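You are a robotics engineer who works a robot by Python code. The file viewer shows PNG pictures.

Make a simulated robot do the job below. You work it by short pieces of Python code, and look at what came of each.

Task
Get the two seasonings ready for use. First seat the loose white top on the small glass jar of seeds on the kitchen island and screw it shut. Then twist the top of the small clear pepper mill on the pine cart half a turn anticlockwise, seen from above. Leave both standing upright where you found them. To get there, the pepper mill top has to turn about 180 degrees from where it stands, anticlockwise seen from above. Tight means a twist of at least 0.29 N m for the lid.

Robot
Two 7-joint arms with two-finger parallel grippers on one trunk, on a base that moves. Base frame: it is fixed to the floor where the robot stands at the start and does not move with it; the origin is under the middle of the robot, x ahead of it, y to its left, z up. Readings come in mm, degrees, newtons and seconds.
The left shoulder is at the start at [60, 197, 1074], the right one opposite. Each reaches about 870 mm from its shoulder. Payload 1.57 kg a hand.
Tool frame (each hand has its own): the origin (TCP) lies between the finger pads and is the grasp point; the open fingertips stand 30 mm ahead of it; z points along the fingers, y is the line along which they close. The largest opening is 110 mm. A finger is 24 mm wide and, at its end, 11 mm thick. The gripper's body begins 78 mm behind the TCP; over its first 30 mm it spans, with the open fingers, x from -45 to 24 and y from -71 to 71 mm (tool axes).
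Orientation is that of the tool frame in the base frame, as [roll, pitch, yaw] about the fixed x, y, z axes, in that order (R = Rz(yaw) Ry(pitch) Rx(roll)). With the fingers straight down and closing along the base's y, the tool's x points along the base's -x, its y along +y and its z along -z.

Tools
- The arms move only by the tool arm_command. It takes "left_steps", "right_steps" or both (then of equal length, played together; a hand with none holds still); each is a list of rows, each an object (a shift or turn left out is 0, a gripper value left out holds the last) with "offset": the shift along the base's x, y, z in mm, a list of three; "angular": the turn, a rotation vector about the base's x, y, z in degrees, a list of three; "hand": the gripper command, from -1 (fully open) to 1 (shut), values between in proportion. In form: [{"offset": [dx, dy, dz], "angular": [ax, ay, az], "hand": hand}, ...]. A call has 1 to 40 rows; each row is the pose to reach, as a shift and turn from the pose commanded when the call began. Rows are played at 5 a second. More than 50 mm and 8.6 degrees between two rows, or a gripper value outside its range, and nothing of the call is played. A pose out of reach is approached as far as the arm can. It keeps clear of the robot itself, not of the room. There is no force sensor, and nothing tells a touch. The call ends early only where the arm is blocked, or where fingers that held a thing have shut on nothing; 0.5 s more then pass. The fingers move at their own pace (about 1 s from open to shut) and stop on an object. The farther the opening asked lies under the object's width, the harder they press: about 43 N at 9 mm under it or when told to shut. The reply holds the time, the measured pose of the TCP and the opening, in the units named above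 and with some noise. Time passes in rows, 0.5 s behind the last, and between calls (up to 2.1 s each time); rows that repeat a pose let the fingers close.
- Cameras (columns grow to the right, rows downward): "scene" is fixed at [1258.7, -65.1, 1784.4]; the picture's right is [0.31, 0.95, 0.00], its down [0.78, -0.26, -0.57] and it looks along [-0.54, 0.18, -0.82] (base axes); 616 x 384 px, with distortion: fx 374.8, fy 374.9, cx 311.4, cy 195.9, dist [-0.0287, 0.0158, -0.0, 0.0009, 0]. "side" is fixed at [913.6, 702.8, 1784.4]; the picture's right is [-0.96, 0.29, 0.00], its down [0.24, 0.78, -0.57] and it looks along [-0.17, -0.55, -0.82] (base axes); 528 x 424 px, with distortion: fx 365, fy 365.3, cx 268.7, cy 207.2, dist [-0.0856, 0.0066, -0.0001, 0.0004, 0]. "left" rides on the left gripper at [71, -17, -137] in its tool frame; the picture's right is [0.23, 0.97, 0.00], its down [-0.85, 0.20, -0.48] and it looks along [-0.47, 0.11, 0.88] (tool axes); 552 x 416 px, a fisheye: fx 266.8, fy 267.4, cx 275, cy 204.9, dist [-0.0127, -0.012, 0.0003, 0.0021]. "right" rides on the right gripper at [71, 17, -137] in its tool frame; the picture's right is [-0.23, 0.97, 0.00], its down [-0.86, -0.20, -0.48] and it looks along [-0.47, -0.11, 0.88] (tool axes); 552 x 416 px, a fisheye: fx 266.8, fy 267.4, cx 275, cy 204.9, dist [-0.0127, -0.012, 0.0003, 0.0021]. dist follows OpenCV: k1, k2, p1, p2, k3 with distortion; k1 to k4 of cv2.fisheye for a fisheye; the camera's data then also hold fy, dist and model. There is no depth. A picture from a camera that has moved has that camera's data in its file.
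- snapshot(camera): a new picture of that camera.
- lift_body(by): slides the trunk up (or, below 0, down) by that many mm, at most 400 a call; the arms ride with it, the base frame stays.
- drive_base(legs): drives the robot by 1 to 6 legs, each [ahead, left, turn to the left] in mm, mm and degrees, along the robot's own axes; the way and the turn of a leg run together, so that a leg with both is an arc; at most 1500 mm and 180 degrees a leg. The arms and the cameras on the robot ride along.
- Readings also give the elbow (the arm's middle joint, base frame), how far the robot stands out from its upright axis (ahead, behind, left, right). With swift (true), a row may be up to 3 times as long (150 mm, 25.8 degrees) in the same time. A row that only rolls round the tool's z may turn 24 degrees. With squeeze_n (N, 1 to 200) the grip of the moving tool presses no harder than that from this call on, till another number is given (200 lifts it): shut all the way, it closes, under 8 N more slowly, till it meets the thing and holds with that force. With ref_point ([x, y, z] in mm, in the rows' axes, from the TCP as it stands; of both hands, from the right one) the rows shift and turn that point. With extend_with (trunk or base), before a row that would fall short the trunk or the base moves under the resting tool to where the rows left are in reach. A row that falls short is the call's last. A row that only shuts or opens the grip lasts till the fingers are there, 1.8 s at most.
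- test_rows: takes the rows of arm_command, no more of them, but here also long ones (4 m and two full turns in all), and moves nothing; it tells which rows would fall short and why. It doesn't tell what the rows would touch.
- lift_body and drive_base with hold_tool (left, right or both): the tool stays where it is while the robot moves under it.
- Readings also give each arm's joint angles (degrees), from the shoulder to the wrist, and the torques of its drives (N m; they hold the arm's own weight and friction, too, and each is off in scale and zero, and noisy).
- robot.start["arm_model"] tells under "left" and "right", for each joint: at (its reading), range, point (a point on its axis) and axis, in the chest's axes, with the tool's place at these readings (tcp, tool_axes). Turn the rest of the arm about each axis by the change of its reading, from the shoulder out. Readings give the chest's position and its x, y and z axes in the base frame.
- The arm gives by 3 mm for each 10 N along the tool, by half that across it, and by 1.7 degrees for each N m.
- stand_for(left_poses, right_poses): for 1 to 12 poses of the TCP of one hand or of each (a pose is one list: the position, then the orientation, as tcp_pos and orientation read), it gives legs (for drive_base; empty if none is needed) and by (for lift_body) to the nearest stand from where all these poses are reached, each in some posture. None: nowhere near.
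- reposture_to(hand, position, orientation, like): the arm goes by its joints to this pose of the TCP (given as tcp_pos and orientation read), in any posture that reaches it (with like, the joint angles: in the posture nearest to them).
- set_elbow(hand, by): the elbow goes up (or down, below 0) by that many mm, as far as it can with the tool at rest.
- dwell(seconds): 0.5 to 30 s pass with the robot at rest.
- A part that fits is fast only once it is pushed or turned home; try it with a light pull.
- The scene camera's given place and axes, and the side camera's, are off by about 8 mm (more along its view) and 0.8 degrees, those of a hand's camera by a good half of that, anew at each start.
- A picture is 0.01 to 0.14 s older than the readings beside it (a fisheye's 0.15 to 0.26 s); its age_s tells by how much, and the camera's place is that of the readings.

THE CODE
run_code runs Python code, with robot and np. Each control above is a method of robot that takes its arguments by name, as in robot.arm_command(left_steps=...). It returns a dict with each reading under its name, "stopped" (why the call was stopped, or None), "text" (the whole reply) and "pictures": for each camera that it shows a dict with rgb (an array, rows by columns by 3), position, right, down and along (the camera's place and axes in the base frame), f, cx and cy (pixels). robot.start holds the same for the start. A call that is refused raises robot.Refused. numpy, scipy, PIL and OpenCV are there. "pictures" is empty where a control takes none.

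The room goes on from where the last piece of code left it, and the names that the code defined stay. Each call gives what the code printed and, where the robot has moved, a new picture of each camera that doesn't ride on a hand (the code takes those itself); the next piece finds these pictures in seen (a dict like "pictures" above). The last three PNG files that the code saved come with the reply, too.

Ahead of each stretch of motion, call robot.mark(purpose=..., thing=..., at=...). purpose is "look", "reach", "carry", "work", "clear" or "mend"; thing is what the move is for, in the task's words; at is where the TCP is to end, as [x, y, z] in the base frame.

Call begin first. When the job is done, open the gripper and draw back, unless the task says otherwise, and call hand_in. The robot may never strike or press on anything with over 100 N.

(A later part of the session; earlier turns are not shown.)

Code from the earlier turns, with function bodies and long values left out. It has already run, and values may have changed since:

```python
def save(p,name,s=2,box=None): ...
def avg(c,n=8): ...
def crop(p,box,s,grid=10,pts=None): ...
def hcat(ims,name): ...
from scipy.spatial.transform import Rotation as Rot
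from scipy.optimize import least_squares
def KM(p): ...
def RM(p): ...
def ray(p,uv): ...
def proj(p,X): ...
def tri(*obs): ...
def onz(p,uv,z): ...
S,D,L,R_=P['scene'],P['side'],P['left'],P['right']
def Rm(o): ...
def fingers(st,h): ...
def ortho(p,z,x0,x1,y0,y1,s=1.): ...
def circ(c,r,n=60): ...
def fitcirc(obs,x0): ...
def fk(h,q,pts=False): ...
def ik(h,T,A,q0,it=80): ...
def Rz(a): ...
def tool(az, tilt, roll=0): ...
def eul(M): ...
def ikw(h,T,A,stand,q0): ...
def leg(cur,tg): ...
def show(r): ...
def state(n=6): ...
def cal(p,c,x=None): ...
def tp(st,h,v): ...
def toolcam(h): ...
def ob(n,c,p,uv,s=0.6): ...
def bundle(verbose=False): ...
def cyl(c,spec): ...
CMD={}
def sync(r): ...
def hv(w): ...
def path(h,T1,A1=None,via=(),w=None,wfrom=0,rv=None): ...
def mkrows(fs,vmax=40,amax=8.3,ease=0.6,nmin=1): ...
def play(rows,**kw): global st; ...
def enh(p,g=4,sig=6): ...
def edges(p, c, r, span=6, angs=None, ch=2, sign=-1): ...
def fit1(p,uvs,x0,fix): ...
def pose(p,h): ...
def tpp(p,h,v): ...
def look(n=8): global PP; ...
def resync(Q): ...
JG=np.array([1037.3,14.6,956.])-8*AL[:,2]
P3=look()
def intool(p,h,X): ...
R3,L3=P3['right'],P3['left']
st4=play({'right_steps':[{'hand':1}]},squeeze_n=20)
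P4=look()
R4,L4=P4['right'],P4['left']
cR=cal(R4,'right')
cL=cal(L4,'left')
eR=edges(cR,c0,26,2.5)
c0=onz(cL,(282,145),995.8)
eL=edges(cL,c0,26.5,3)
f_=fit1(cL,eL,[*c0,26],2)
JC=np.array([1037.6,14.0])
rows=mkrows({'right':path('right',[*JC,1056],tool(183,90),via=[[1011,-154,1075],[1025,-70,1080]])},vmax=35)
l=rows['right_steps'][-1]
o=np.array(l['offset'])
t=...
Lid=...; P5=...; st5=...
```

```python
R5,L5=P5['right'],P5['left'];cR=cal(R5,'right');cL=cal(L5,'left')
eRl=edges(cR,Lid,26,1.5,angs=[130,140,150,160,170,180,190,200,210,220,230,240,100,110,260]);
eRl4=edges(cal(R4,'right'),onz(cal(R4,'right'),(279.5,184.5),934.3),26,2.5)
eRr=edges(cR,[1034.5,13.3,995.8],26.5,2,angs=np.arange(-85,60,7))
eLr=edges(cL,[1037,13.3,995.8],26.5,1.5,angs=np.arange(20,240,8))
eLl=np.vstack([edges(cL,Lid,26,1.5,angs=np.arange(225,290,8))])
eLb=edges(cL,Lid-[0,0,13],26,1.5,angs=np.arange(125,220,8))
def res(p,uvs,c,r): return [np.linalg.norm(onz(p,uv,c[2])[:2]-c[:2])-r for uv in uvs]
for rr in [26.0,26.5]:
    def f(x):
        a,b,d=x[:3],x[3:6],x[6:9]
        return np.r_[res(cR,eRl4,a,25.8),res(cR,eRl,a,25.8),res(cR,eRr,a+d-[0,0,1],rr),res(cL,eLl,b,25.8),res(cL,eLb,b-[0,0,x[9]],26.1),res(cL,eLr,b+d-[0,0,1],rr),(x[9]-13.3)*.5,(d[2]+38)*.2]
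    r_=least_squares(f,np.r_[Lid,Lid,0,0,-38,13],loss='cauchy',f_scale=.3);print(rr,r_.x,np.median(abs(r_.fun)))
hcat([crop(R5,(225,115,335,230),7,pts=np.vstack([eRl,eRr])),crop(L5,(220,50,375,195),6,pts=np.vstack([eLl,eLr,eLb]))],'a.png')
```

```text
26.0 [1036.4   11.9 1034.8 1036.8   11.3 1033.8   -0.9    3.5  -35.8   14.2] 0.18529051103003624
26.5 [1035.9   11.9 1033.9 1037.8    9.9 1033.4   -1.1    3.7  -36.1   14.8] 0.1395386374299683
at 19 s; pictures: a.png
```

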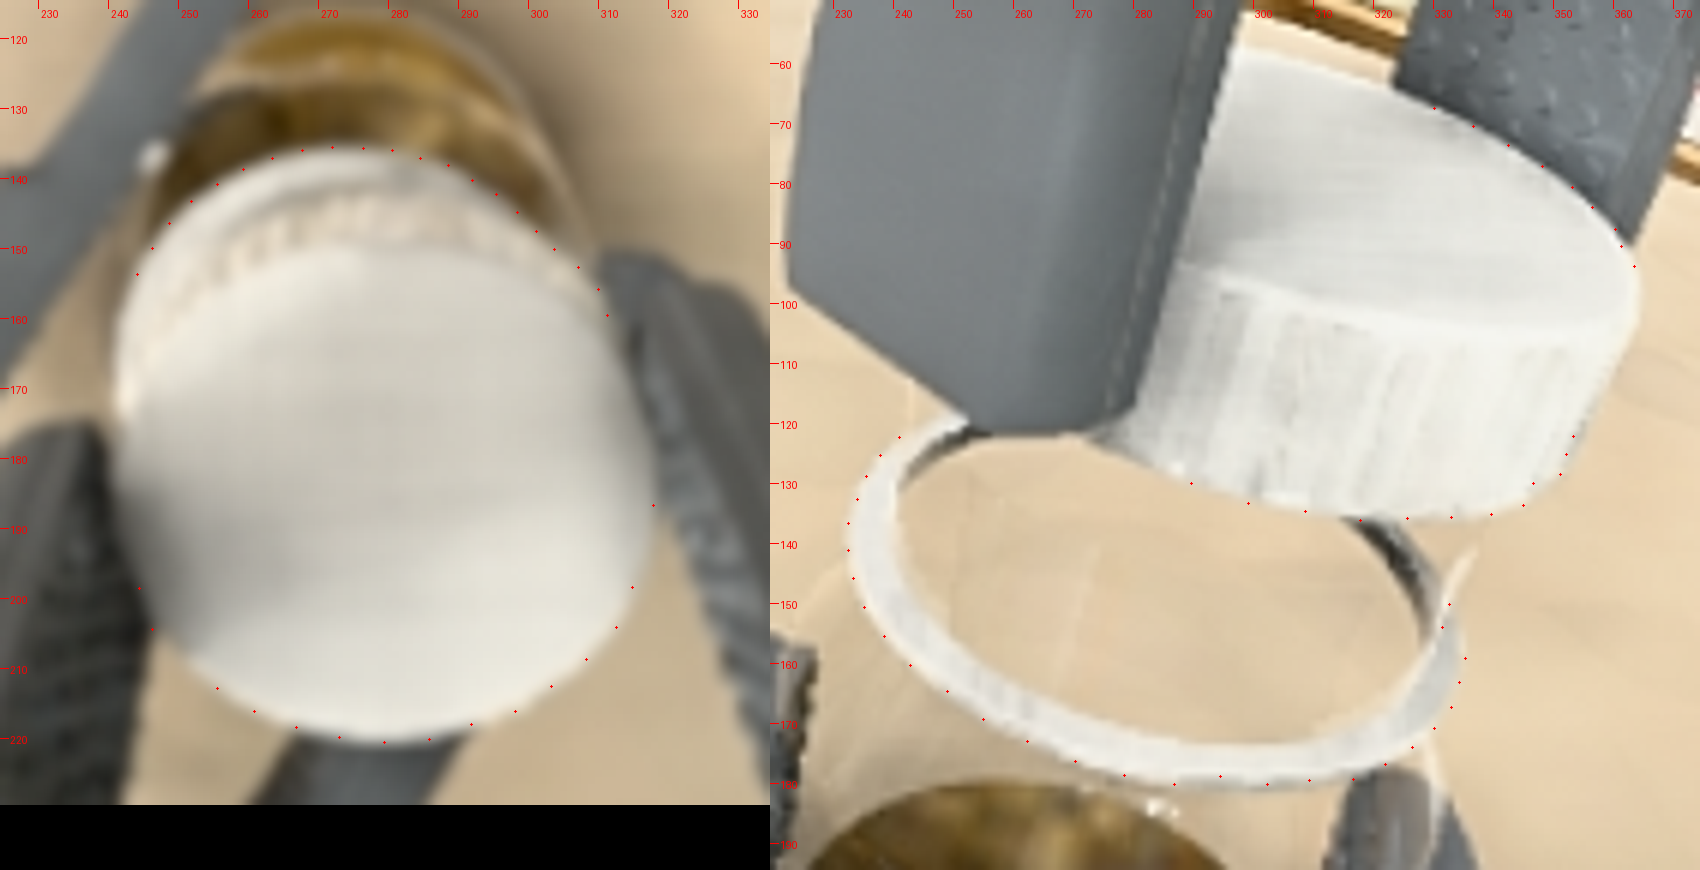

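```python
T=CMD['right'][0]+[-1,3,-9]
robot.mark(purpose='carry',thing='loose white top',at=T.tolist())
A=Rot.from_rotvec([.15,-.25,0],degrees=True).as_matrix()@tool(195,90)
st6=play(mkrows({'right':path('right',T,A,via=[T+[0,0,6]])},vmax=6));P6=look()
def align(Q,d0,plot=True):
    R5,L5=Q['right'],Q['left'];cR=cal(R5,'right');cL=cal(L5,'left');Lid=tpp(R5,'right',[-.3,0,20.3])
    M_=np.vstack([cyl(Lid,[(Lid[2],26),(Lid[2]-14,26)]),cyl(JC,[(995.8,26.5)])])
    hcat([crop(R5,(225,115,335,230),7),crop(L5,(210,50,375,195),6)],'a.png')
    return cR,cL,Lid
cR,cL,Lid=align(P6,-27)
```

```text
stopped None t 19.6 base [402.8, -62.5, 15.1] chest [405.4, -61.1, 1073.3]
left [1031.5, 19.7, 958.6] [-179.9, -70.2, -44.9] w 60.9 
   q [4.4, 46.9, 20.2, 98.1, 105.9, 39.8, 31.1] tq [1.55, -16.34, 2.61, -5.72, 0.81, 1.39, 0.14] elbow [648.2, 215.8, 1259.7]
right [1035.0, 16.1, 1044.6] [-179.9, -0.2, 15.4] w 51.7 
   q [0.9, 56.0, 40.1, 33.4, -32.5, 96.4, -160.1] tq [-0.36, -18.17, 2.27, -4.62, -0.21, 0.15, -0.01] elbow [769.3, -143.3, 1225.0]
left meas-cmd [-0.5 -0.2 -0.1] [-0.1 -0.2  0.2]
right meas-cmd [-1.6 -0.9 -2.4] [-0.   0.1  0.4]
left settled [1030.1   17.9  958.1] [179.7 -70.1 -44.4] d [-1.9 -2.  -0.6] [-0.2 -0.   0.3]
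right settled [1036.3   15.2 1045.7] [-179.9   -0.3   15.5] d [-0.3 -1.8 -1.3] [0.1 0.  0.5]
at 20 s; pictures: scene, side, a.png
```

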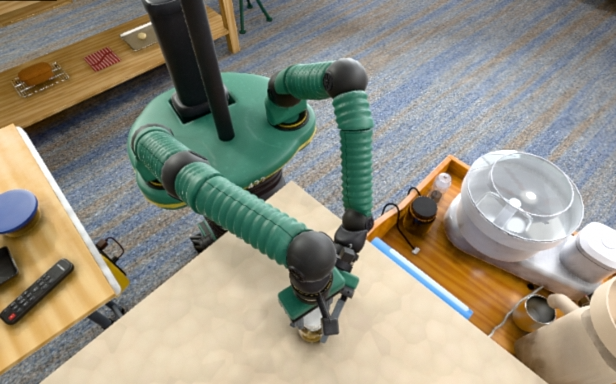

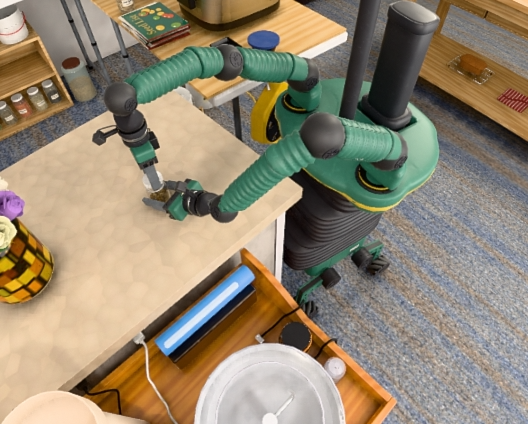

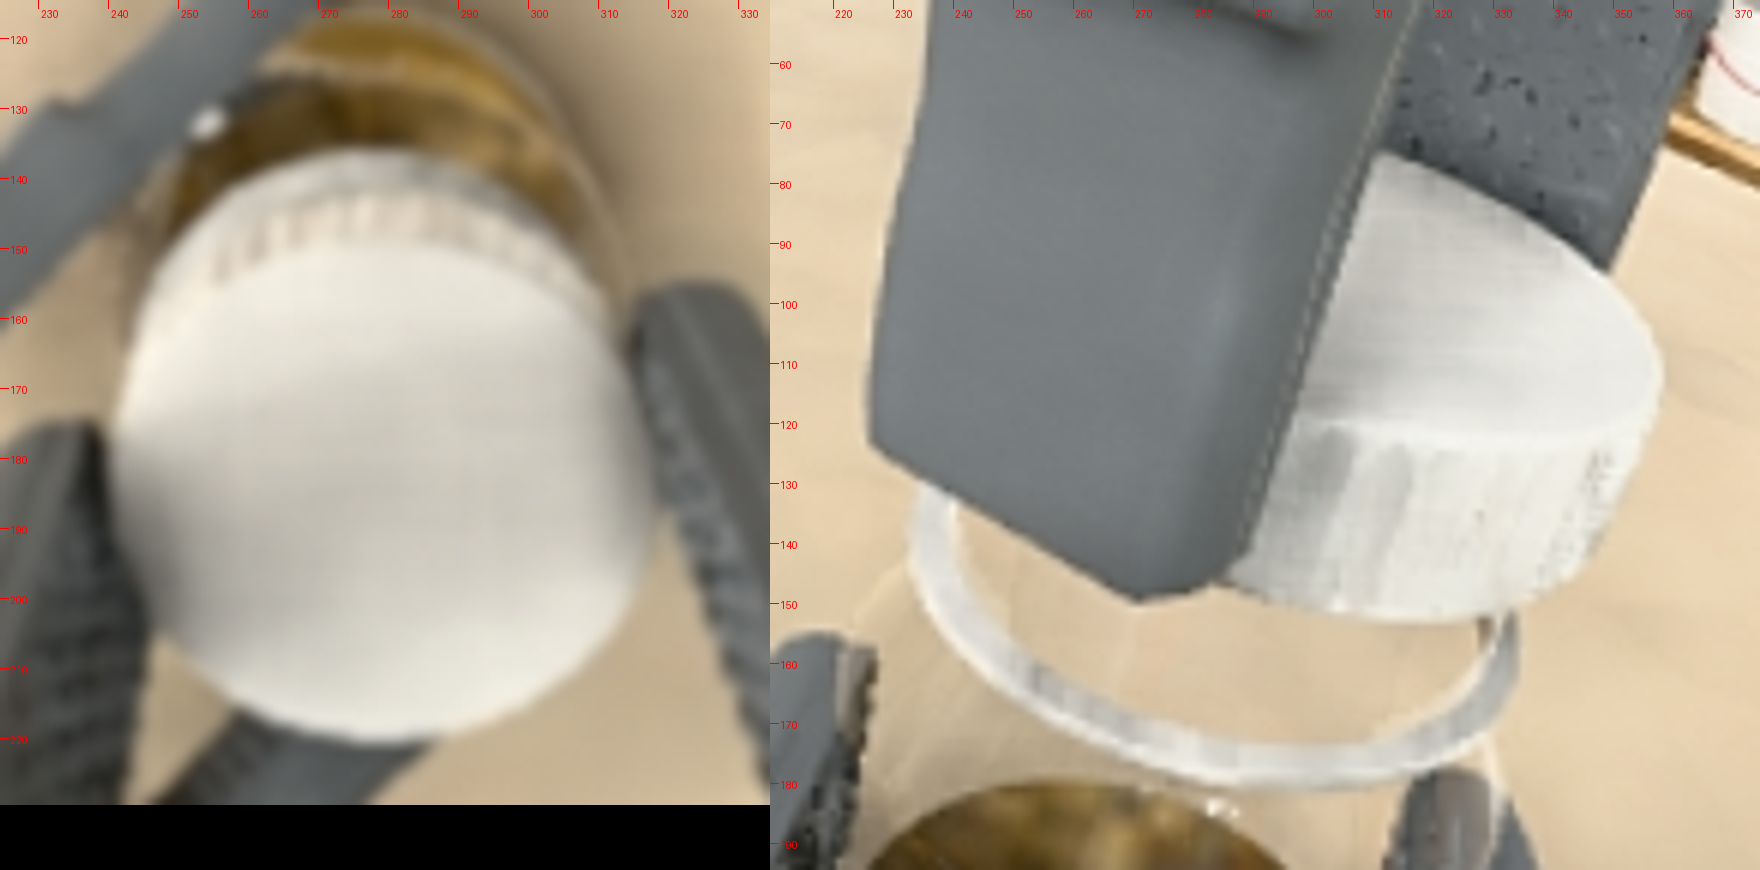

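```python
R6,L6=P6['right'],P6['left']
eRr=edges(cR,Lid+[1,0,-27],26.5,2.5,angs=np.arange(-55,80,7))
eLr=edges(cL,tpp(L6,'left',[37.9,0.7,-4.8]),26.5,1.5,angs=np.arange(56,200,8))
eLl=np.array([(312,74.3),(330,81.7),(347,93.5),(355,103),(358.3,112)])
eLb=np.array([(286,147.5),(300,151.3),(315,153),(330,152),(341,147.5),(346,142.5)])
eLt=np.array([(300,119.5),(315,122.5),(330,124),(345,123)])
for rr in [26.0,26.5]:
    def f(x):
        a,b,d=x[:3],x[3:6],x[6:9]
        return np.r_[res(cR,eRl4,a,25.8),res(cR,eRl,a,25.8),res(cR,eRr,a+d-[0,0,1],rr),res(cL,eLl,b,25.8),res(cL,eLt,b-[0,0,.7],26),res(cL,eLb,b-[0,0,x[9]],26.1),res(cL,eLr,b+d-[0,0,1],rr),(x[9]-13.5)*.5,(d[2]+27)*.2]
    r_=least_squares(f,np.r_[Lid,Lid,0,0,-27,13],loss='soft_l1',f_scale=.3);print(rr,r_.x,np.median(abs(r_.fun)))
def wrench(h,r,r0):
    q=r[h+'_joint angles'];t,a,ps,ax=fk(h,q,True);J=np.vstack([np.cross(ax,t-ps).T/1000,ax.T])
    W=np.diag(1/np.array([.3,.5,.3,.4,.08,.12,.04]));w=np.linalg.lstsq(W@J.T,W@(np.array(r[h+'_joint torques'])-r0),rcond=None)[0]
    C=np.array(r['chest axes']).T;return np.round(C@w[:3],1).tolist(),np.round(C@w[3:],2).tolist()
TQ0={'right':np.mean([st5['right_joint torques'],st6['right_joint torques']],0),'left':np.mean([s['left_joint torques'] for s in (st4,st5,st6)],0)}
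```

```text
26.0 [1036.5   14.9 1025.4 1034.2   12.2 1026.6    0.1    1.4  -29.1   14.5] 0.1816337627540019
26.5 [1036.2   14.9 1025.1 1034.4   12.1 1026.5   -0.2    1.3  -28.6   14.6] 0.20698661386775186
at 20 s; pictures: none, as the robot has not moved
```

```python
T=CMD['right'][0]+[0,1.1,-13]
robot.mark(purpose='carry',thing='loose white top',at=T.tolist())
st7=play(mkrows({'right':path('right',T,via=[T+[0,0,10]])},vmax=6));P7=look()
print(wrench('right',st7,TQ0['right']),wrench('left',st7,TQ0['left']))
cR,cL,Lid=align(P7,-16)
```

```text
stopped None t 20.7 base [403.0, -62.5, 15.1] chest [404.7, -61.0, 1073.4]
left [1031.5, 20.3, 958.5] [-178.9, -70.4, -45.8] w 60.9 
   q [4.4, 47.1, 20.2, 98.1, 106.3, 39.9, 30.4] tq [0.74, -16.25, 4.0, -5.7, 0.75, 1.99, 0.1] elbow [646.2, 217.8, 1261.0]
right [1035.4, 16.6, 1039.6] [-179.9, -0.6, 15.4] w 51.7 
   q [1.4, 55.7, 40.1, 35.6, -32.5, 94.6, -159.4] tq [-0.78, -10.08, 1.95, -1.49, 0.48, 0.45, 0.08] elbow [772.2, -148.8, 1227.6]
left meas-cmd [-0.5  0.4 -0.2] [-0.  -0.5  0.2]
right meas-cmd [-1.2 -1.5  5.6] [ 0.1 -0.3  0.4]
left settled [1032.    20.4  959.2] [-179.3  -70.3  -45.6] d [0.1 0.5 0.5] [-0.1 -0.4  0.1]
right settled [1035.2   15.4 1039.6] [-180.    -0.4   15.2] d [-1.4 -2.7  5.6] [-0.  -0.2  0.2]
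([9.6, 6.4, -9.7], [-1.27, 3.03, -0.07]) ([0.3, -1.2, 0.3], [-0.28, -0.18, -0.14])
at 21 s; pictures: scene, side, a.png
```

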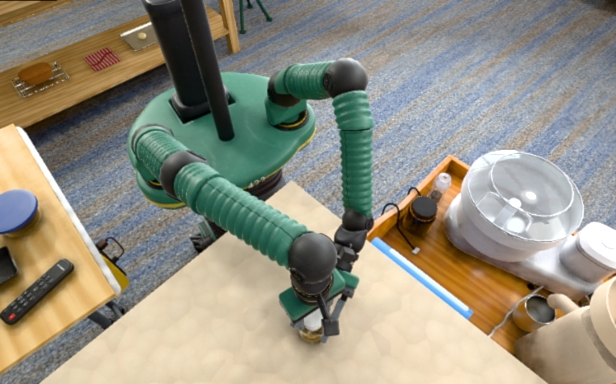

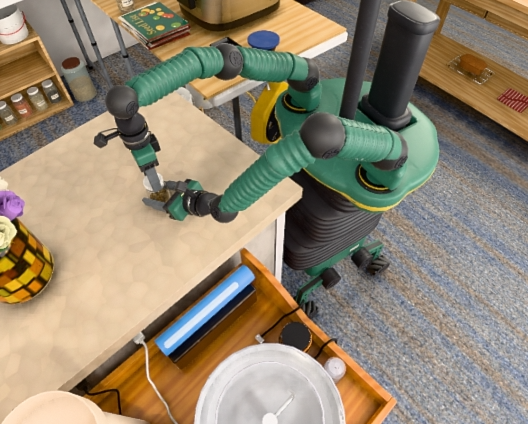

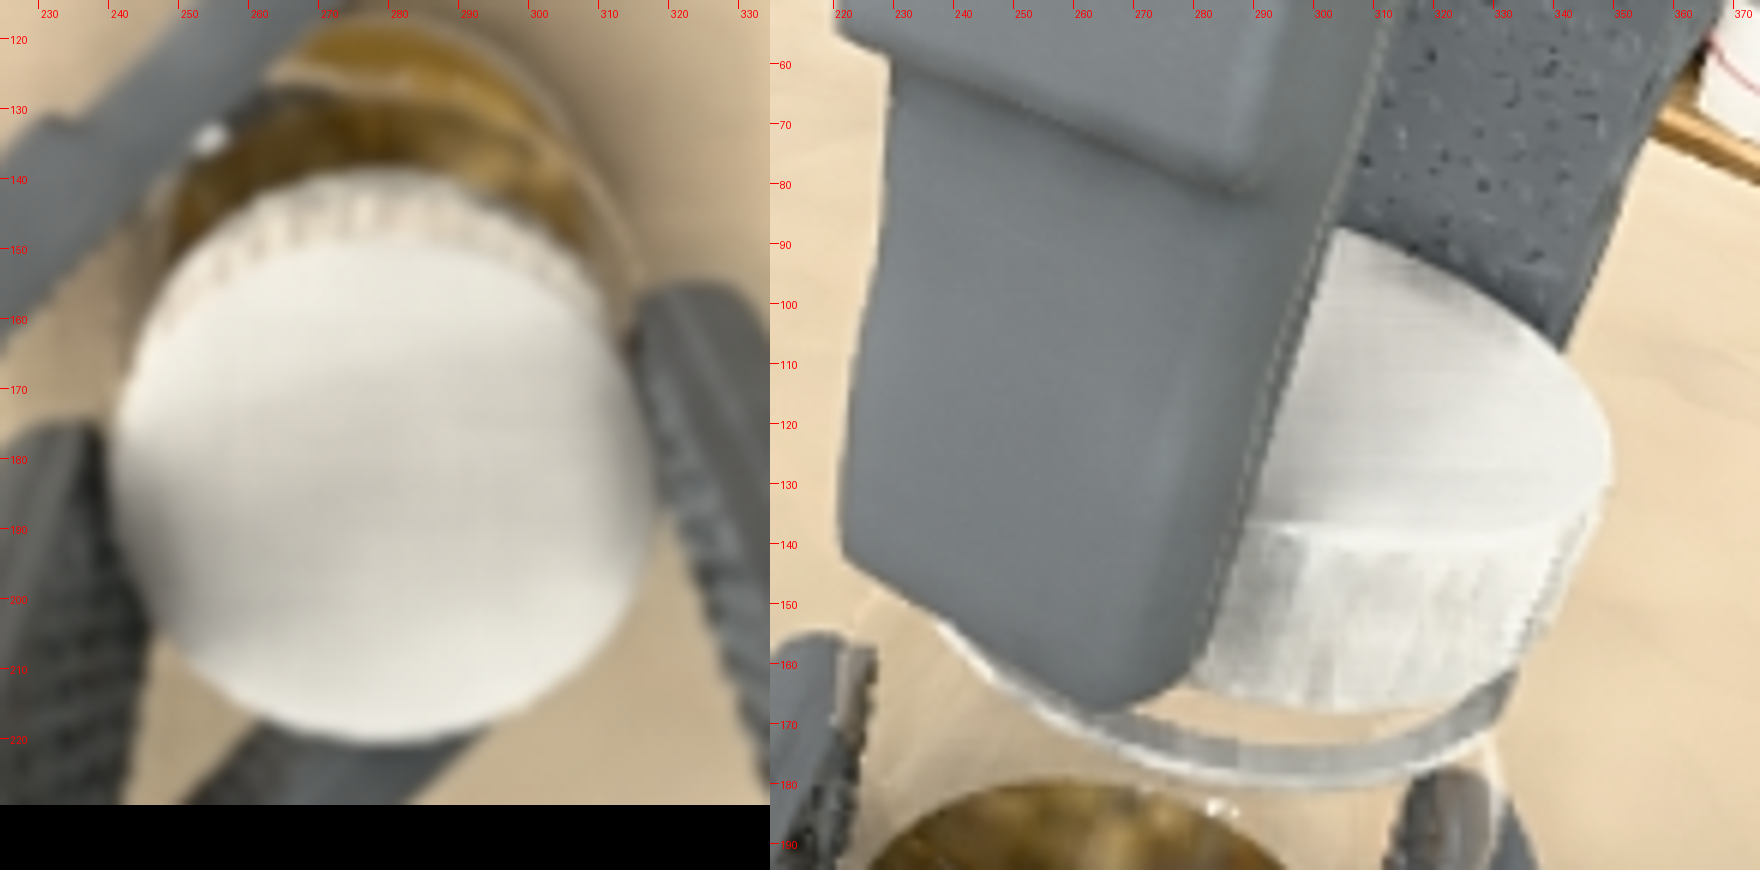

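```python
R7,L7=P7['right'],P7['left']
eRr=edges(cR,Lid+[0,0,-21],26.5,2.,angs=np.arange(-30,60,7))
eLr=edges(cL,tpp(L7,'left',[37.9,0.7,-4.8]),26.5,1.5,angs=np.arange(80,180,8))
eLl=np.array([(304,87),(320,93.5),(341,108),(347.5,119),(349.7,127)])
eLb=np.array([(283,164.3),(295,167),(305,168.3),(318,167),(330,162.5)])
eLt=np.array([(291,136),(305,139.5),(320,141),(335,139.5)])
rr=26.3
r_=least_squares(f,np.r_[Lid,Lid,0,0,-21,13],loss='soft_l1',f_scale=.3);print(rr,r_.x,np.median(abs(r_.fun)))
c4=cal(L4,'left');c=np.array([1037.4,12.4,995.8])
for uv in [(243,112),(336.5,141.5)]:
    print([(z,round(np.linalg.norm(onz(c4,uv,995.8+z)[:2]-c[:2]),1)) for z in range(2,16,2)])
c3=cal(L3,'left');c=np.array([1039.1,14.8,995.8])
E=enh(L3,9,4)
hcat([crop(E,(220,85,345,185),7),crop(E,(220,85,345,185),7,pts=proj(c3,cyl(c,[(995.8+10,23.5)])))],'a.png')
```

```text
26.3 [1035.4   15.  1019.1 1037.    14.3 1018.8   -0.5    1.   -20.8   14.9] 0.2265544528493777
[(2, np.float64(31.5)), (4, np.float64(29.3)), (6, np.float64(27.4)), (8, np.float64(25.8)), (10, np.float64(24.6)), (12, np.float64(23.8)), (14, np.float64(23.5))]
[(2, np.float64(30.2)), (4, np.float64(28.1)), (6, np.float64(26.3)), (8, np.float64(24.8)), (10, np.float64(23.8)), (12, np.float64(23.2)), (14, np.float64(23.1))]
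at 21 s; pictures: a.png
```

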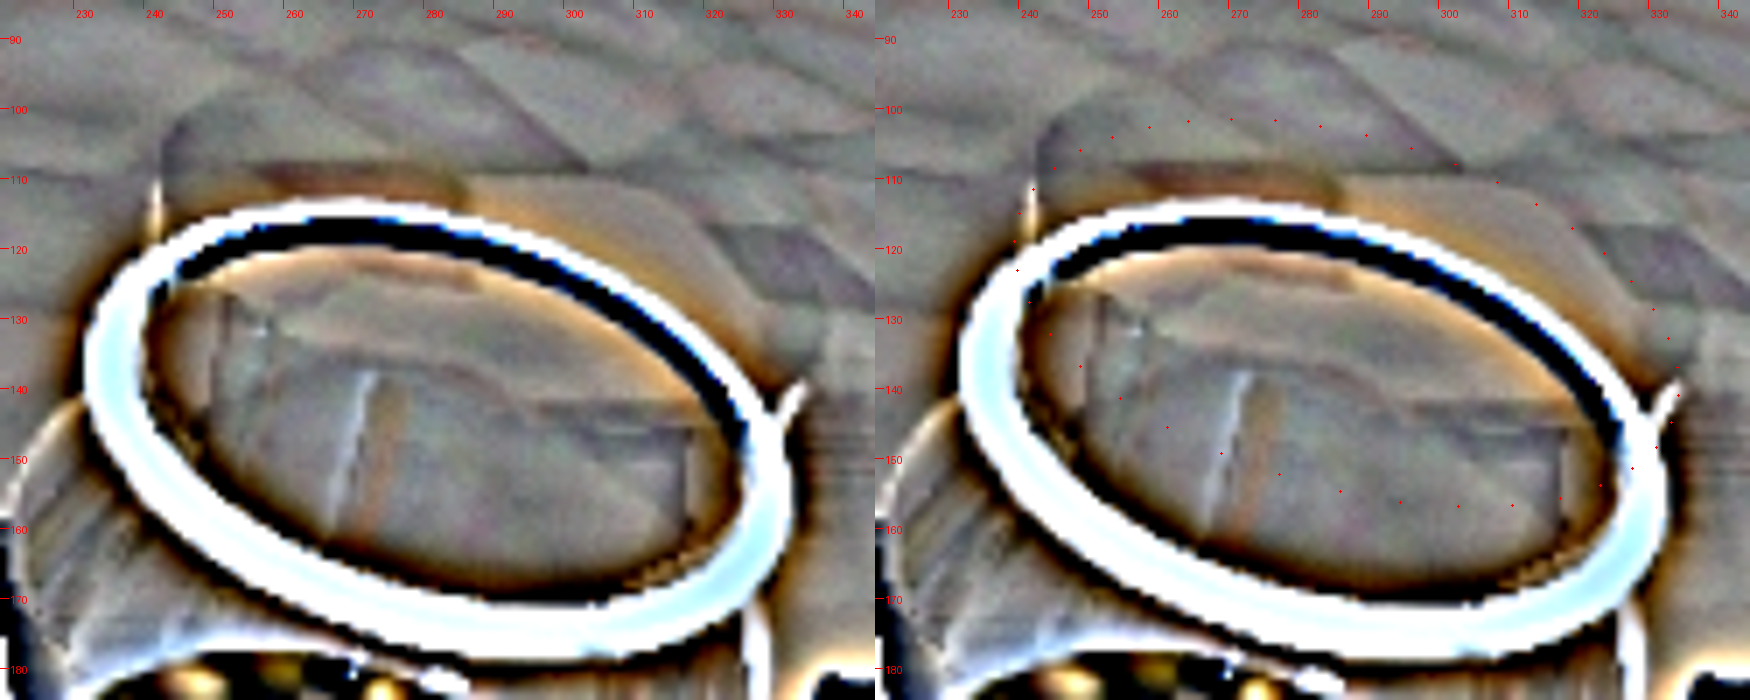

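```python
robot.mark(purpose='work',thing='white top on the glass jar',at=CMD['right'][0].tolist())
def roll(h,deg,amax=20,dz=0): return mkrows({h:path(h,CMD[h][0]+[0,0,dz],rv=[0,0,deg])},amax=amax,ease=.4)
st8=play(roll('right',-200));P8=look()
cR,cL,Lid=align(P8,-16)
crop(P8['left'],(170,50,420,280),4,20).save('left.png')
```

```text
stopped None t 23.8 base [402.8, -62.5, 15.1] chest [404.8, -61.1, 1072.5]
left [1030.3, 19.7, 958.2] [-179.5, -70.3, -45.2] w 60.9 
   q [4.4, 46.9, 20.2, 98.1, 105.9, 39.9, 31.0] tq [1.64, -17.29, 3.99, -6.45, 1.16, 2.11, 0.01] elbow [648.7, 214.5, 1265.0]
right [1035.0, 16.4, 1037.3] [180.0, -0.2, 175.7] w 51.7 
   q [-5.9, 53.4, 14.8, 34.4, -11.7, 93.0, 33.8] tq [-0.6, -14.7, 1.19, -3.66, 0.25, -0.05, -0.02] elbow [762.4, -132.6, 1231.1]
left meas-cmd [-1.7 -0.2 -0.5] [-0.1 -0.3  0.3]
right meas-cmd [-1.6 -1.7  3.3] [ 0.1 -0.1  0.7]
left settled [1030.2   20.8  957.6] [-179.7  -70.3  -45.2] d [-1.8  0.9 -1.2] [-0.1 -0.3  0.1]
right settled [1033.9   16.4 1038. ] [179.9  -0.3 175.6] d [-2.7 -1.7  4. ] [ 0.2 -0.   0.6]
at 24 s; pictures: scene, side, a.png, left.png
```

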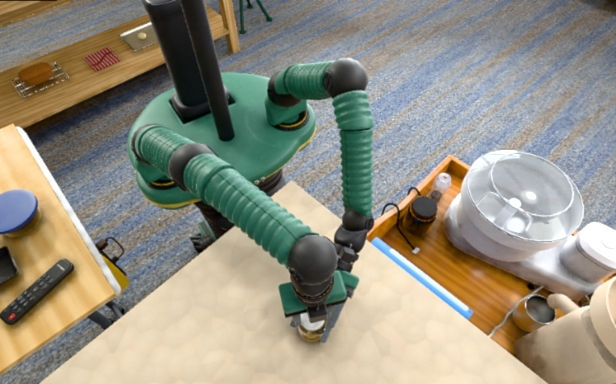

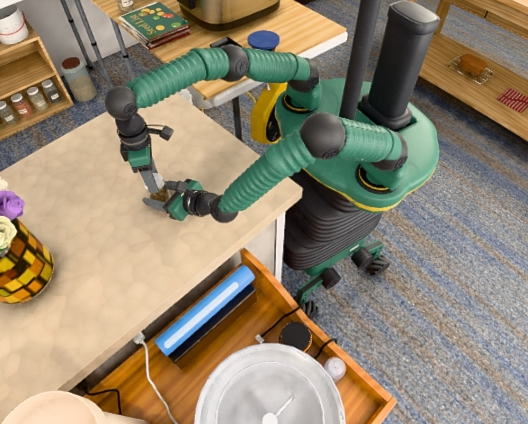

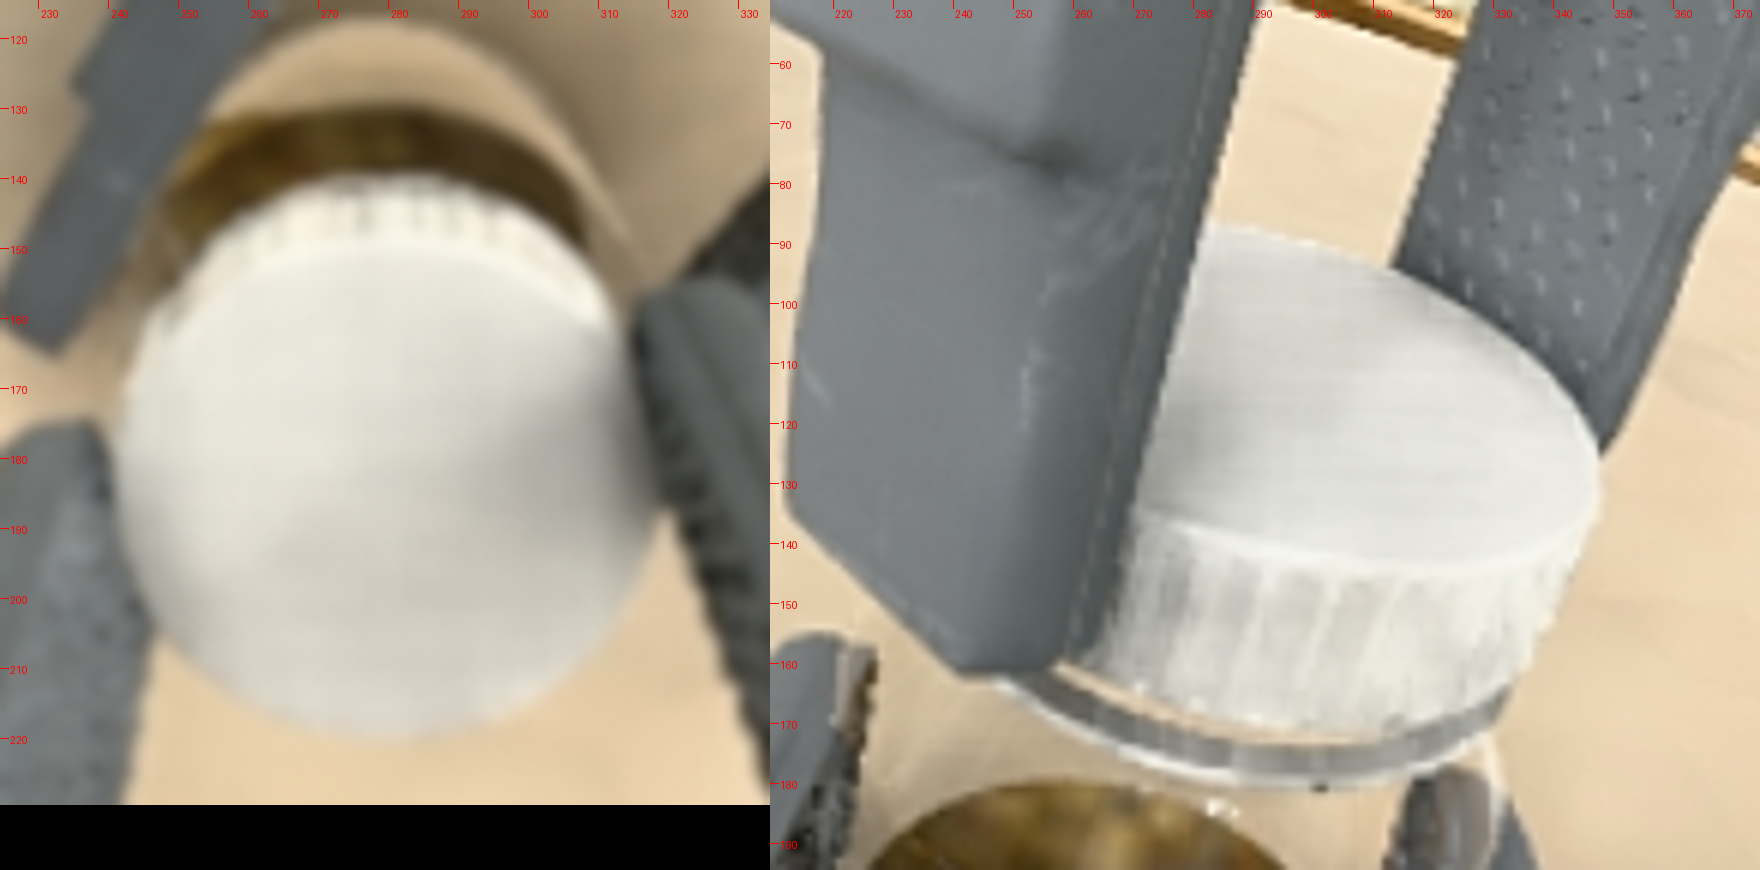

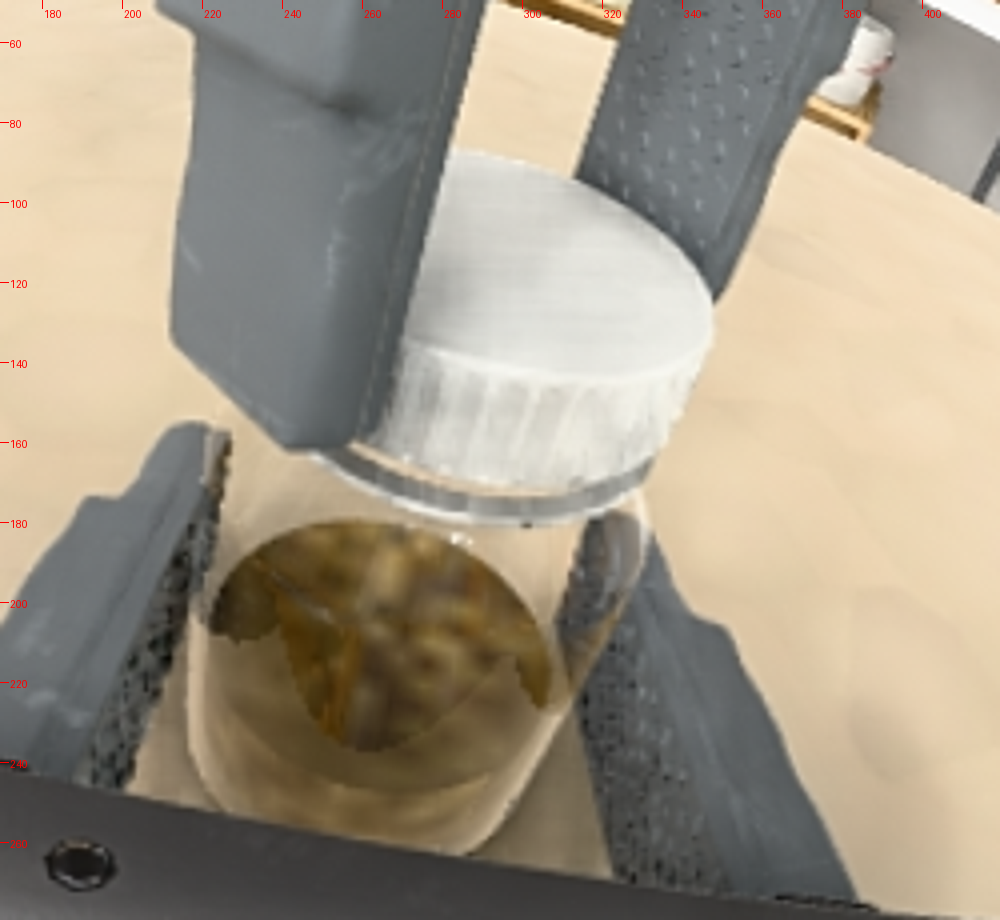

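```python
st9=play(roll('right',-130));P9=look()
cR,cL,Lid=align(P9,-16)
crop(P9['left'],(170,50,420,280),4,20).save('left.png')
```

```text
stopped None t 26.1 base [402.9, -62.5, 15.1] chest [405.3, -61.0, 1072.6]
left [1029.2, 20.0, 958.2] [-179.7, -70.1, -46.2] w 60.9 
   q [4.4, 47.0, 20.0, 97.5, 103.8, 40.3, 32.5] tq [2.82, -16.12, 2.83, -6.06, 1.44, 1.12, 0.24] elbow [647.9, 215.8, 1262.9]
right [1035.0, 17.9, 1033.8] [-180.0, -0.2, 46.2] w 51.9 
   q [-12.3, 52.2, -5.1, 36.3, 4.1, 91.2, 158.4] tq [-0.68, -16.32, 0.03, -5.34, 0.11, 0.24, 0.53] elbow [750.7, -111.7, 1237.7]
left meas-cmd [-2.8  0.1 -0.5] [ 0.  -0.1 -0.9]
right meas-cmd [-1.6 -0.2 -0.2] [-0.1 -0.   1.2]
left settled [1031.    20.1  957.5] [-179.7  -70.1  -46.2] d [-1.   0.2 -1.3] [ 0.  -0.1 -0.9]
right settled [1035.5   16.5 1034.4] [-180.    -0.2   46.1] d [-1.1 -1.6  0.4] [-0.1  0.   1.1]
at 26 s; pictures: scene, side, a.png, left.png
```

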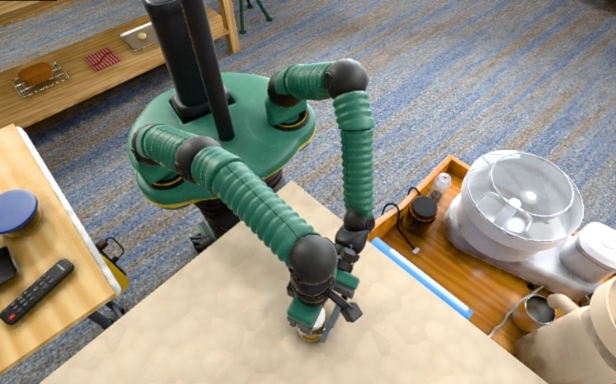

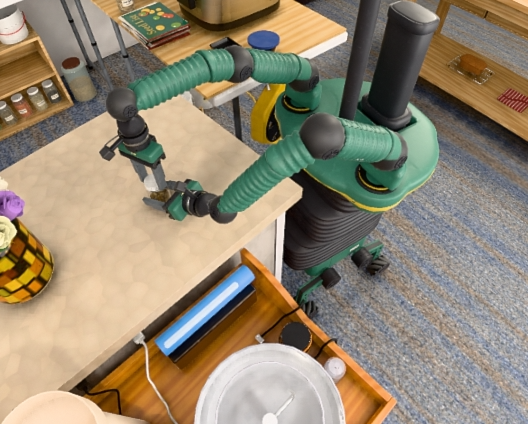

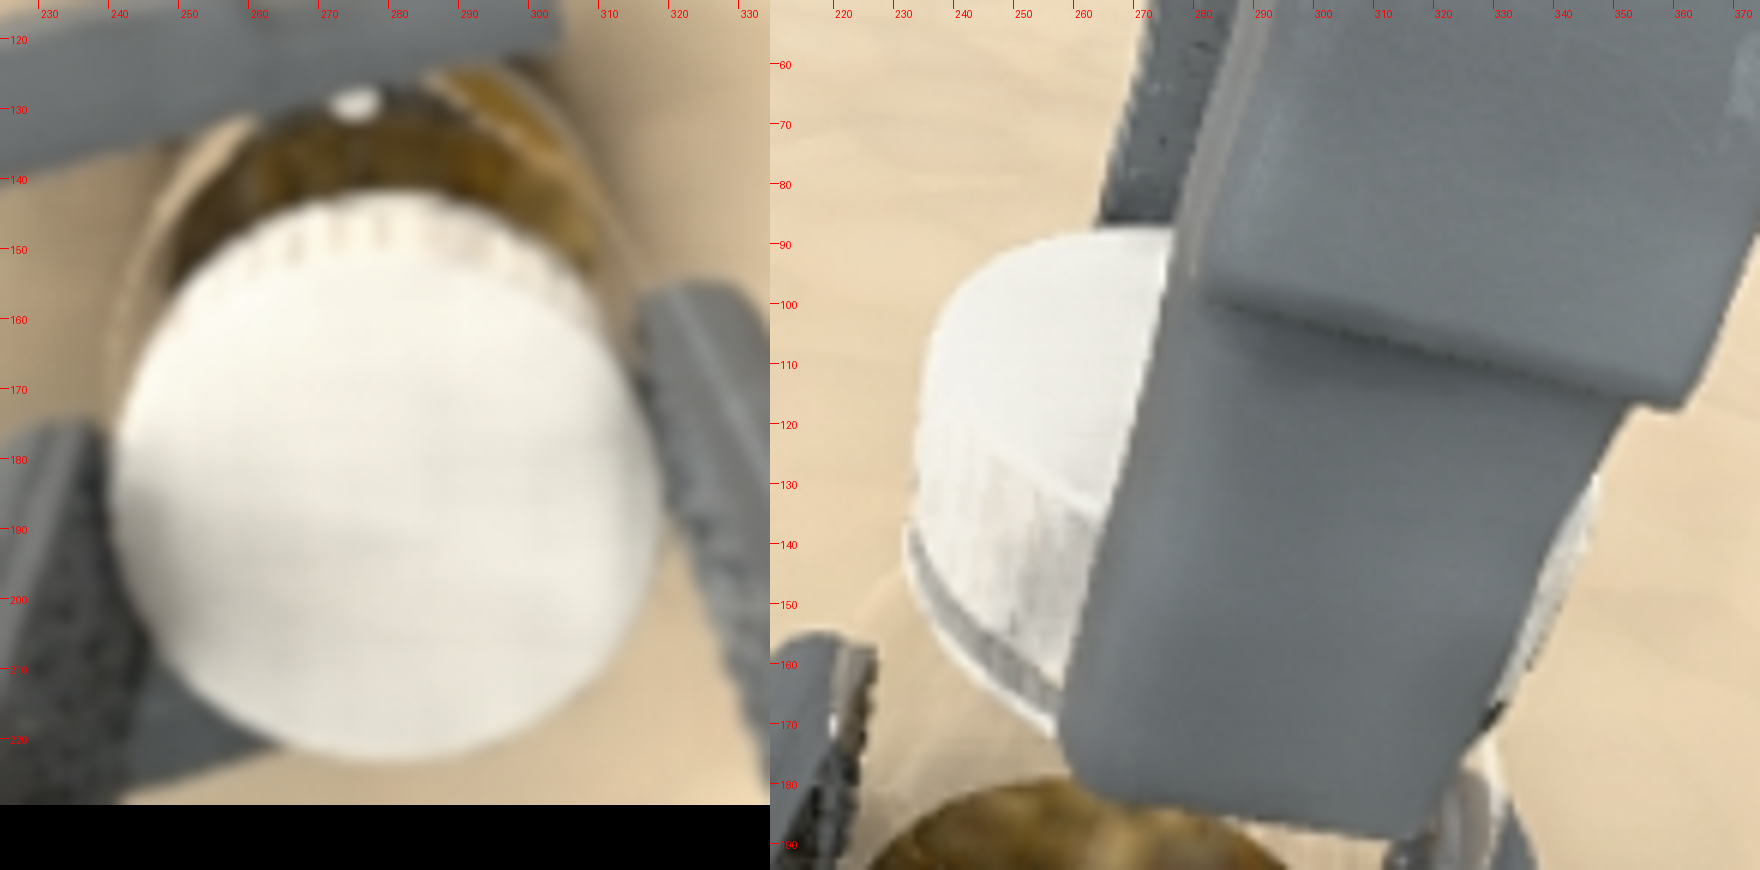

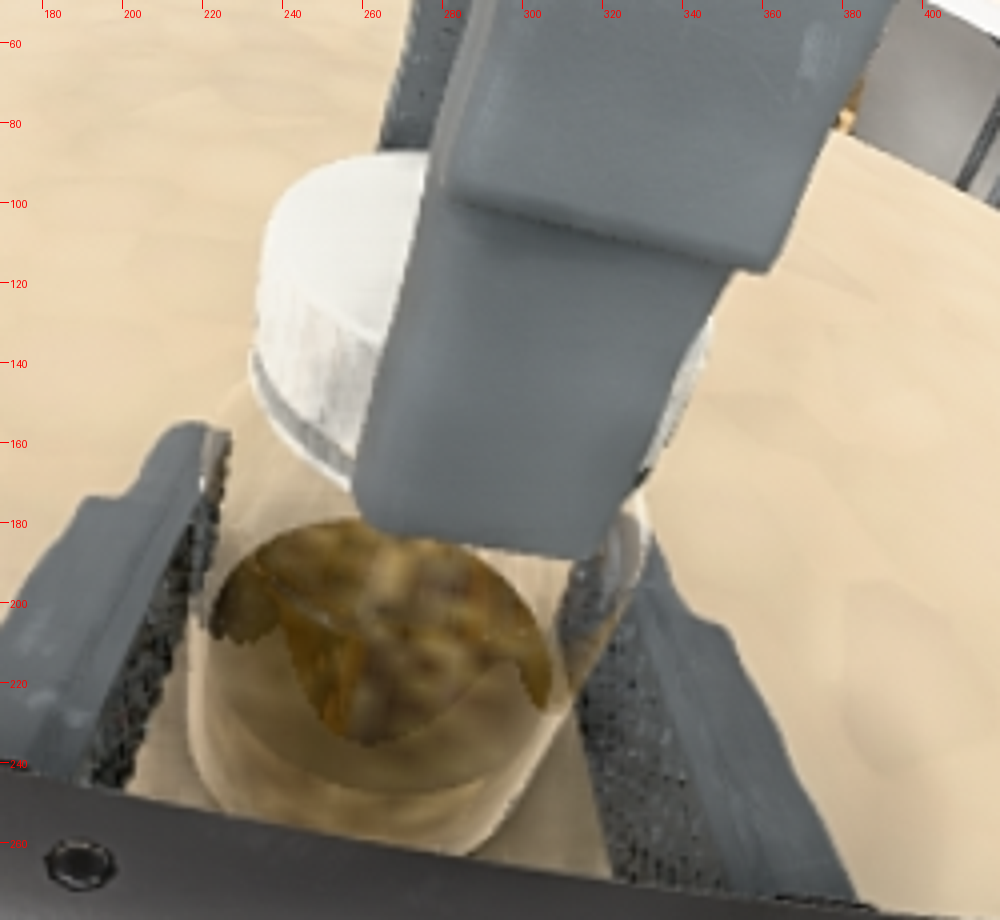

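```python
T=CMD['right'][0]+[0,0,4]
robot.mark(purpose='work',thing='white top on the glass jar',at=T.tolist())
st10=play(mkrows({'right':path('right',T,rv=[0,0,1.2])},vmax=2.5));P10=look()
hcat([crop(P9['left'],(200,70,370,270),4.5,20),crop(P10['left'],(200,70,370,270),4.5,20)],'a.png')
```

```text
stopped None t 27.1 base [402.8, -62.5, 15.1] chest [405.4, -59.2, 1072.3]
left [1031.0, 19.5, 958.8] [-179.5, -70.2, -45.9] w 60.9 
   q [4.4, 46.7, 20.1, 98.0, 105.1, 40.1, 31.5] tq [2.7, -14.09, 1.53, -4.89, 1.06, 0.47, 0.14] elbow [649.1, 217.8, 1265.7]
right [1033.5, 18.2, 1035.1] [179.9, -0.2, 46.7] w 51.5 
   q [-12.4, 52.3, -5.1, 35.9, 4.0, 91.4, 157.9] tq [0.21, -20.7, -0.16, -7.32, -0.09, 0.51, 0.24] elbow [750.7, -111.7, 1237.7]
left meas-cmd [-1.  -0.4  0.1] [-0.  -0.3 -0.4]
right meas-cmd [-3.1  0.1 -2.9] [-0.2 -0.1  0.5]
left settled [1031.3   19.6  959.2] [-179.4  -70.3  -45.9] d [-0.7 -0.3  0.4] [-0.1 -0.3 -0.3]
right settled [1035.6   17.9 1035.8] [179.9  -0.2  46.7] d [-1.  -0.2 -2.2] [-0.2 -0.1  0.5]
at 27 s; pictures: scene, side, a.png
```

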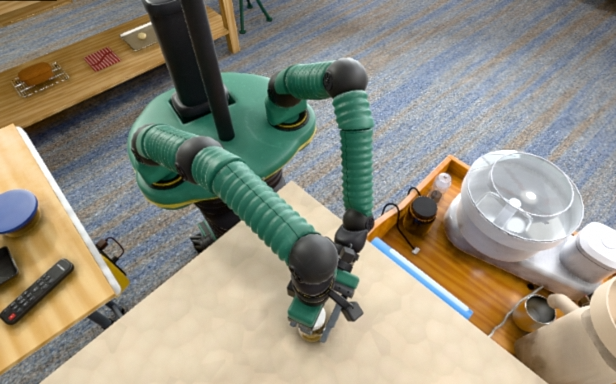

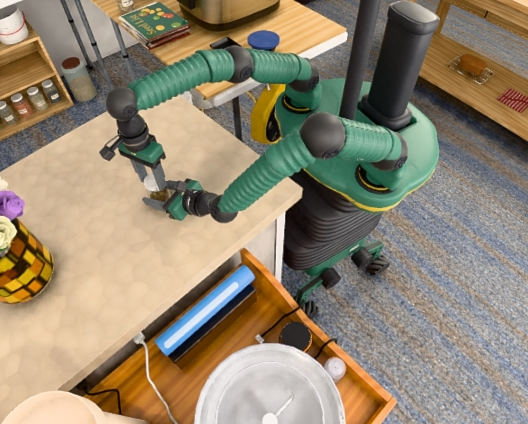

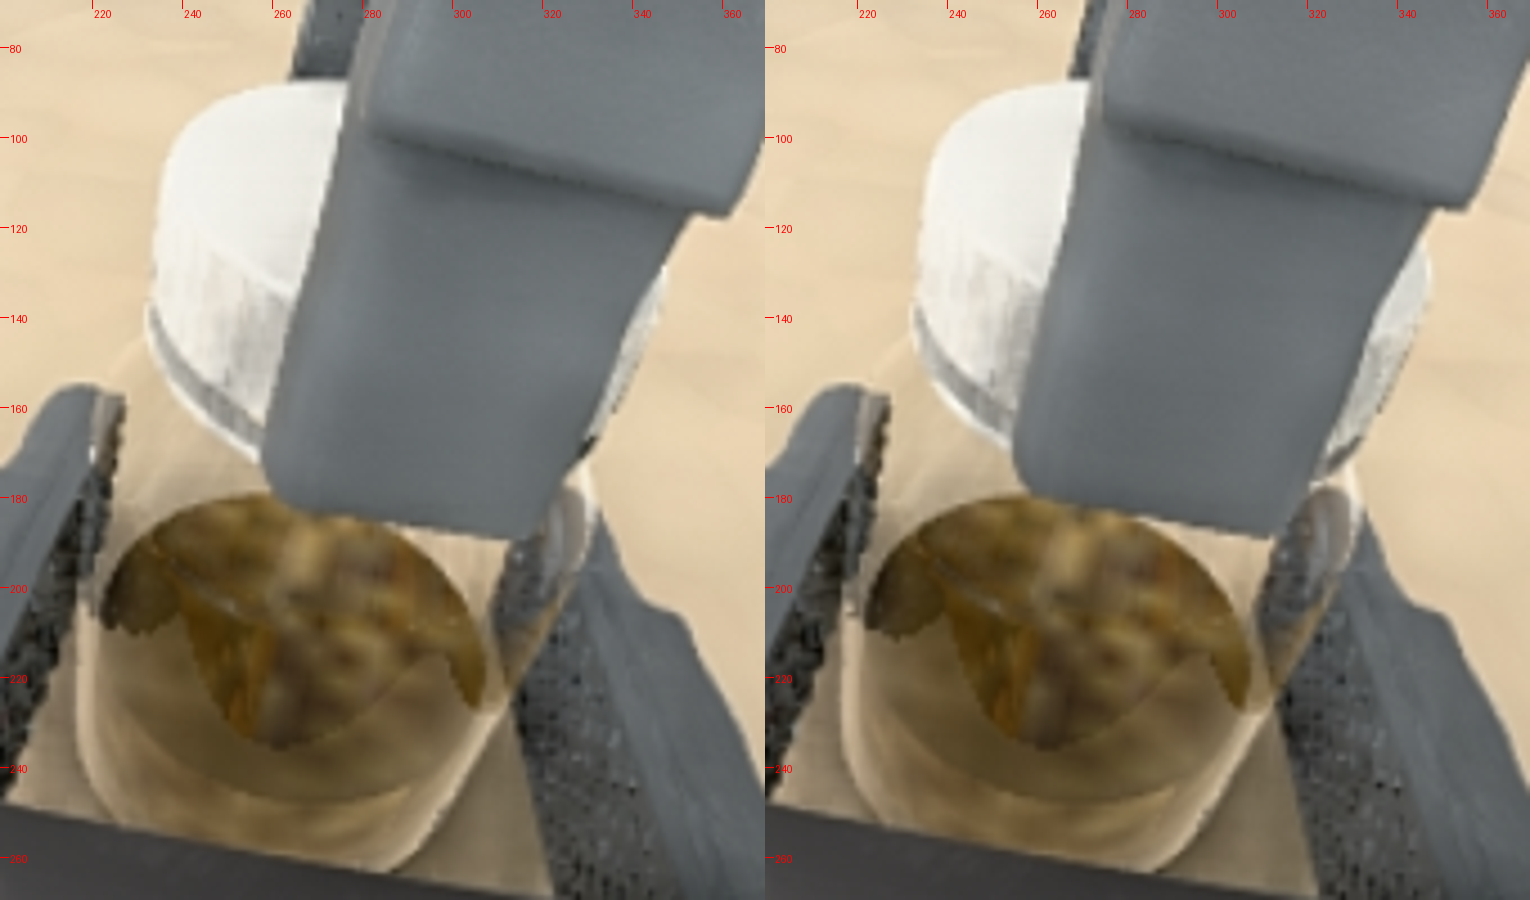

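```python
cur=[402.8,-62.5,15.1];tg=[235,295,40]
lg=leg(cur,tg);print(lg)
for s in np.linspace(0,1,9):
    th=lg[2]*s;p=np.array([*cur[:2],0])+Rz(cur[2]+th/2)@np.array([lg[0],lg[1],0])*s*np.sinc(th/360)
    print(p[:2],[(Rz(-cur[2]-th)@(np.array([*c,0])-p))[:2] for c in [(622,90),(674,65),(700,577)]])
sB=[235,295,40,1073]
q=st10['left_joint angles']
for T in [[600,565,1030],[600,565,830],[692,576,778],[660,565,900]]: print(ikw('left',T,tool(8,25,180),sB,q))
print(ikw('right',[668,566,960],tool(-70,90),sB,st10['right_joint angles']))
def rb(X): return np.array([*cur[:2],0])+Rz(cur[2]-tg[2])@(np.array(X,float)-[*tg[:2],0])
TL=rb([590,562,1020]);TR=rb([760,470,1130]);print(TL,TR)
```

```text
[16.710237621861413, 397.69572306043165, 24.9]
[402.8 -62.5] [array([251.4,  90.1]), array([295.1,  52.4]), array([453.5, 540. ])]
[390.6 -14.3] [array([252.4,  26.7]), array([294. , -13.3]), array([478.7, 464.9])]
[375.7  33.2] [array([250.1, -36.7]), array([289.4, -78.9]), array([499.8, 388.6])]
[358.3  79.8] [array([244.3, -99.8]), array([ 281.3, -144.1]), array([516.8, 311.3])]
[338.4 125.4] [array([ 235.1, -162.6]), array([ 269.6, -208.8]), array([529.5, 233.1])]
[316.  169.8] [array([ 222.5, -224.7]), array([ 254.4, -272.7]), array([537.9, 154.4])]
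[291.3 213. ] [array([ 206.5, -286.1]), array([ 235.8, -335.8]), array([542.1,  75.4])]
[264.3 254.8] [array([ 187.2, -346.5]), array([ 213.8, -397.7]), array([541.9,  -3.8])]
[235. 295.] [array([ 164.7, -405.8]), array([ 188.5, -458.4]), array([537.5, -82.9])]
(array([-96.1,   8.2, -71. , 147. , 164. ,  36.3,  17.4]), np.float64(1.4620693080964573), np.float64(0.14375389451233167))
(array([ 25.5,  70.2,  42.5, 140.5, 164. ,  72.6, -47.5]), np.float64(21.37479462091133), np.float64(5.499002567336774))
(array([ 21.6,  84.6,  46.8, 117.4, 164. ,  60.8, -53.5]), np.float64(21.679903911573838), np.float64(5.573153117179592))
(array([-93.6,  80.6, -72.7, 134.7, 164. ,  66.9,  79.9]), np.float64(4.09691089692273), np.float64(1.4109152670625982))
(array([-16.1,  29.1,  -0.4,  91.5,   0.2,  59.6, 125.7]), np.float64(0.00437522917053873), np.float64(0.0016680485579562254))
[ 837.2   30.2 1020. ] [ 952.7 -124.8 1130. ]
at 27 s; pictures: none, as the robot has not moved
```

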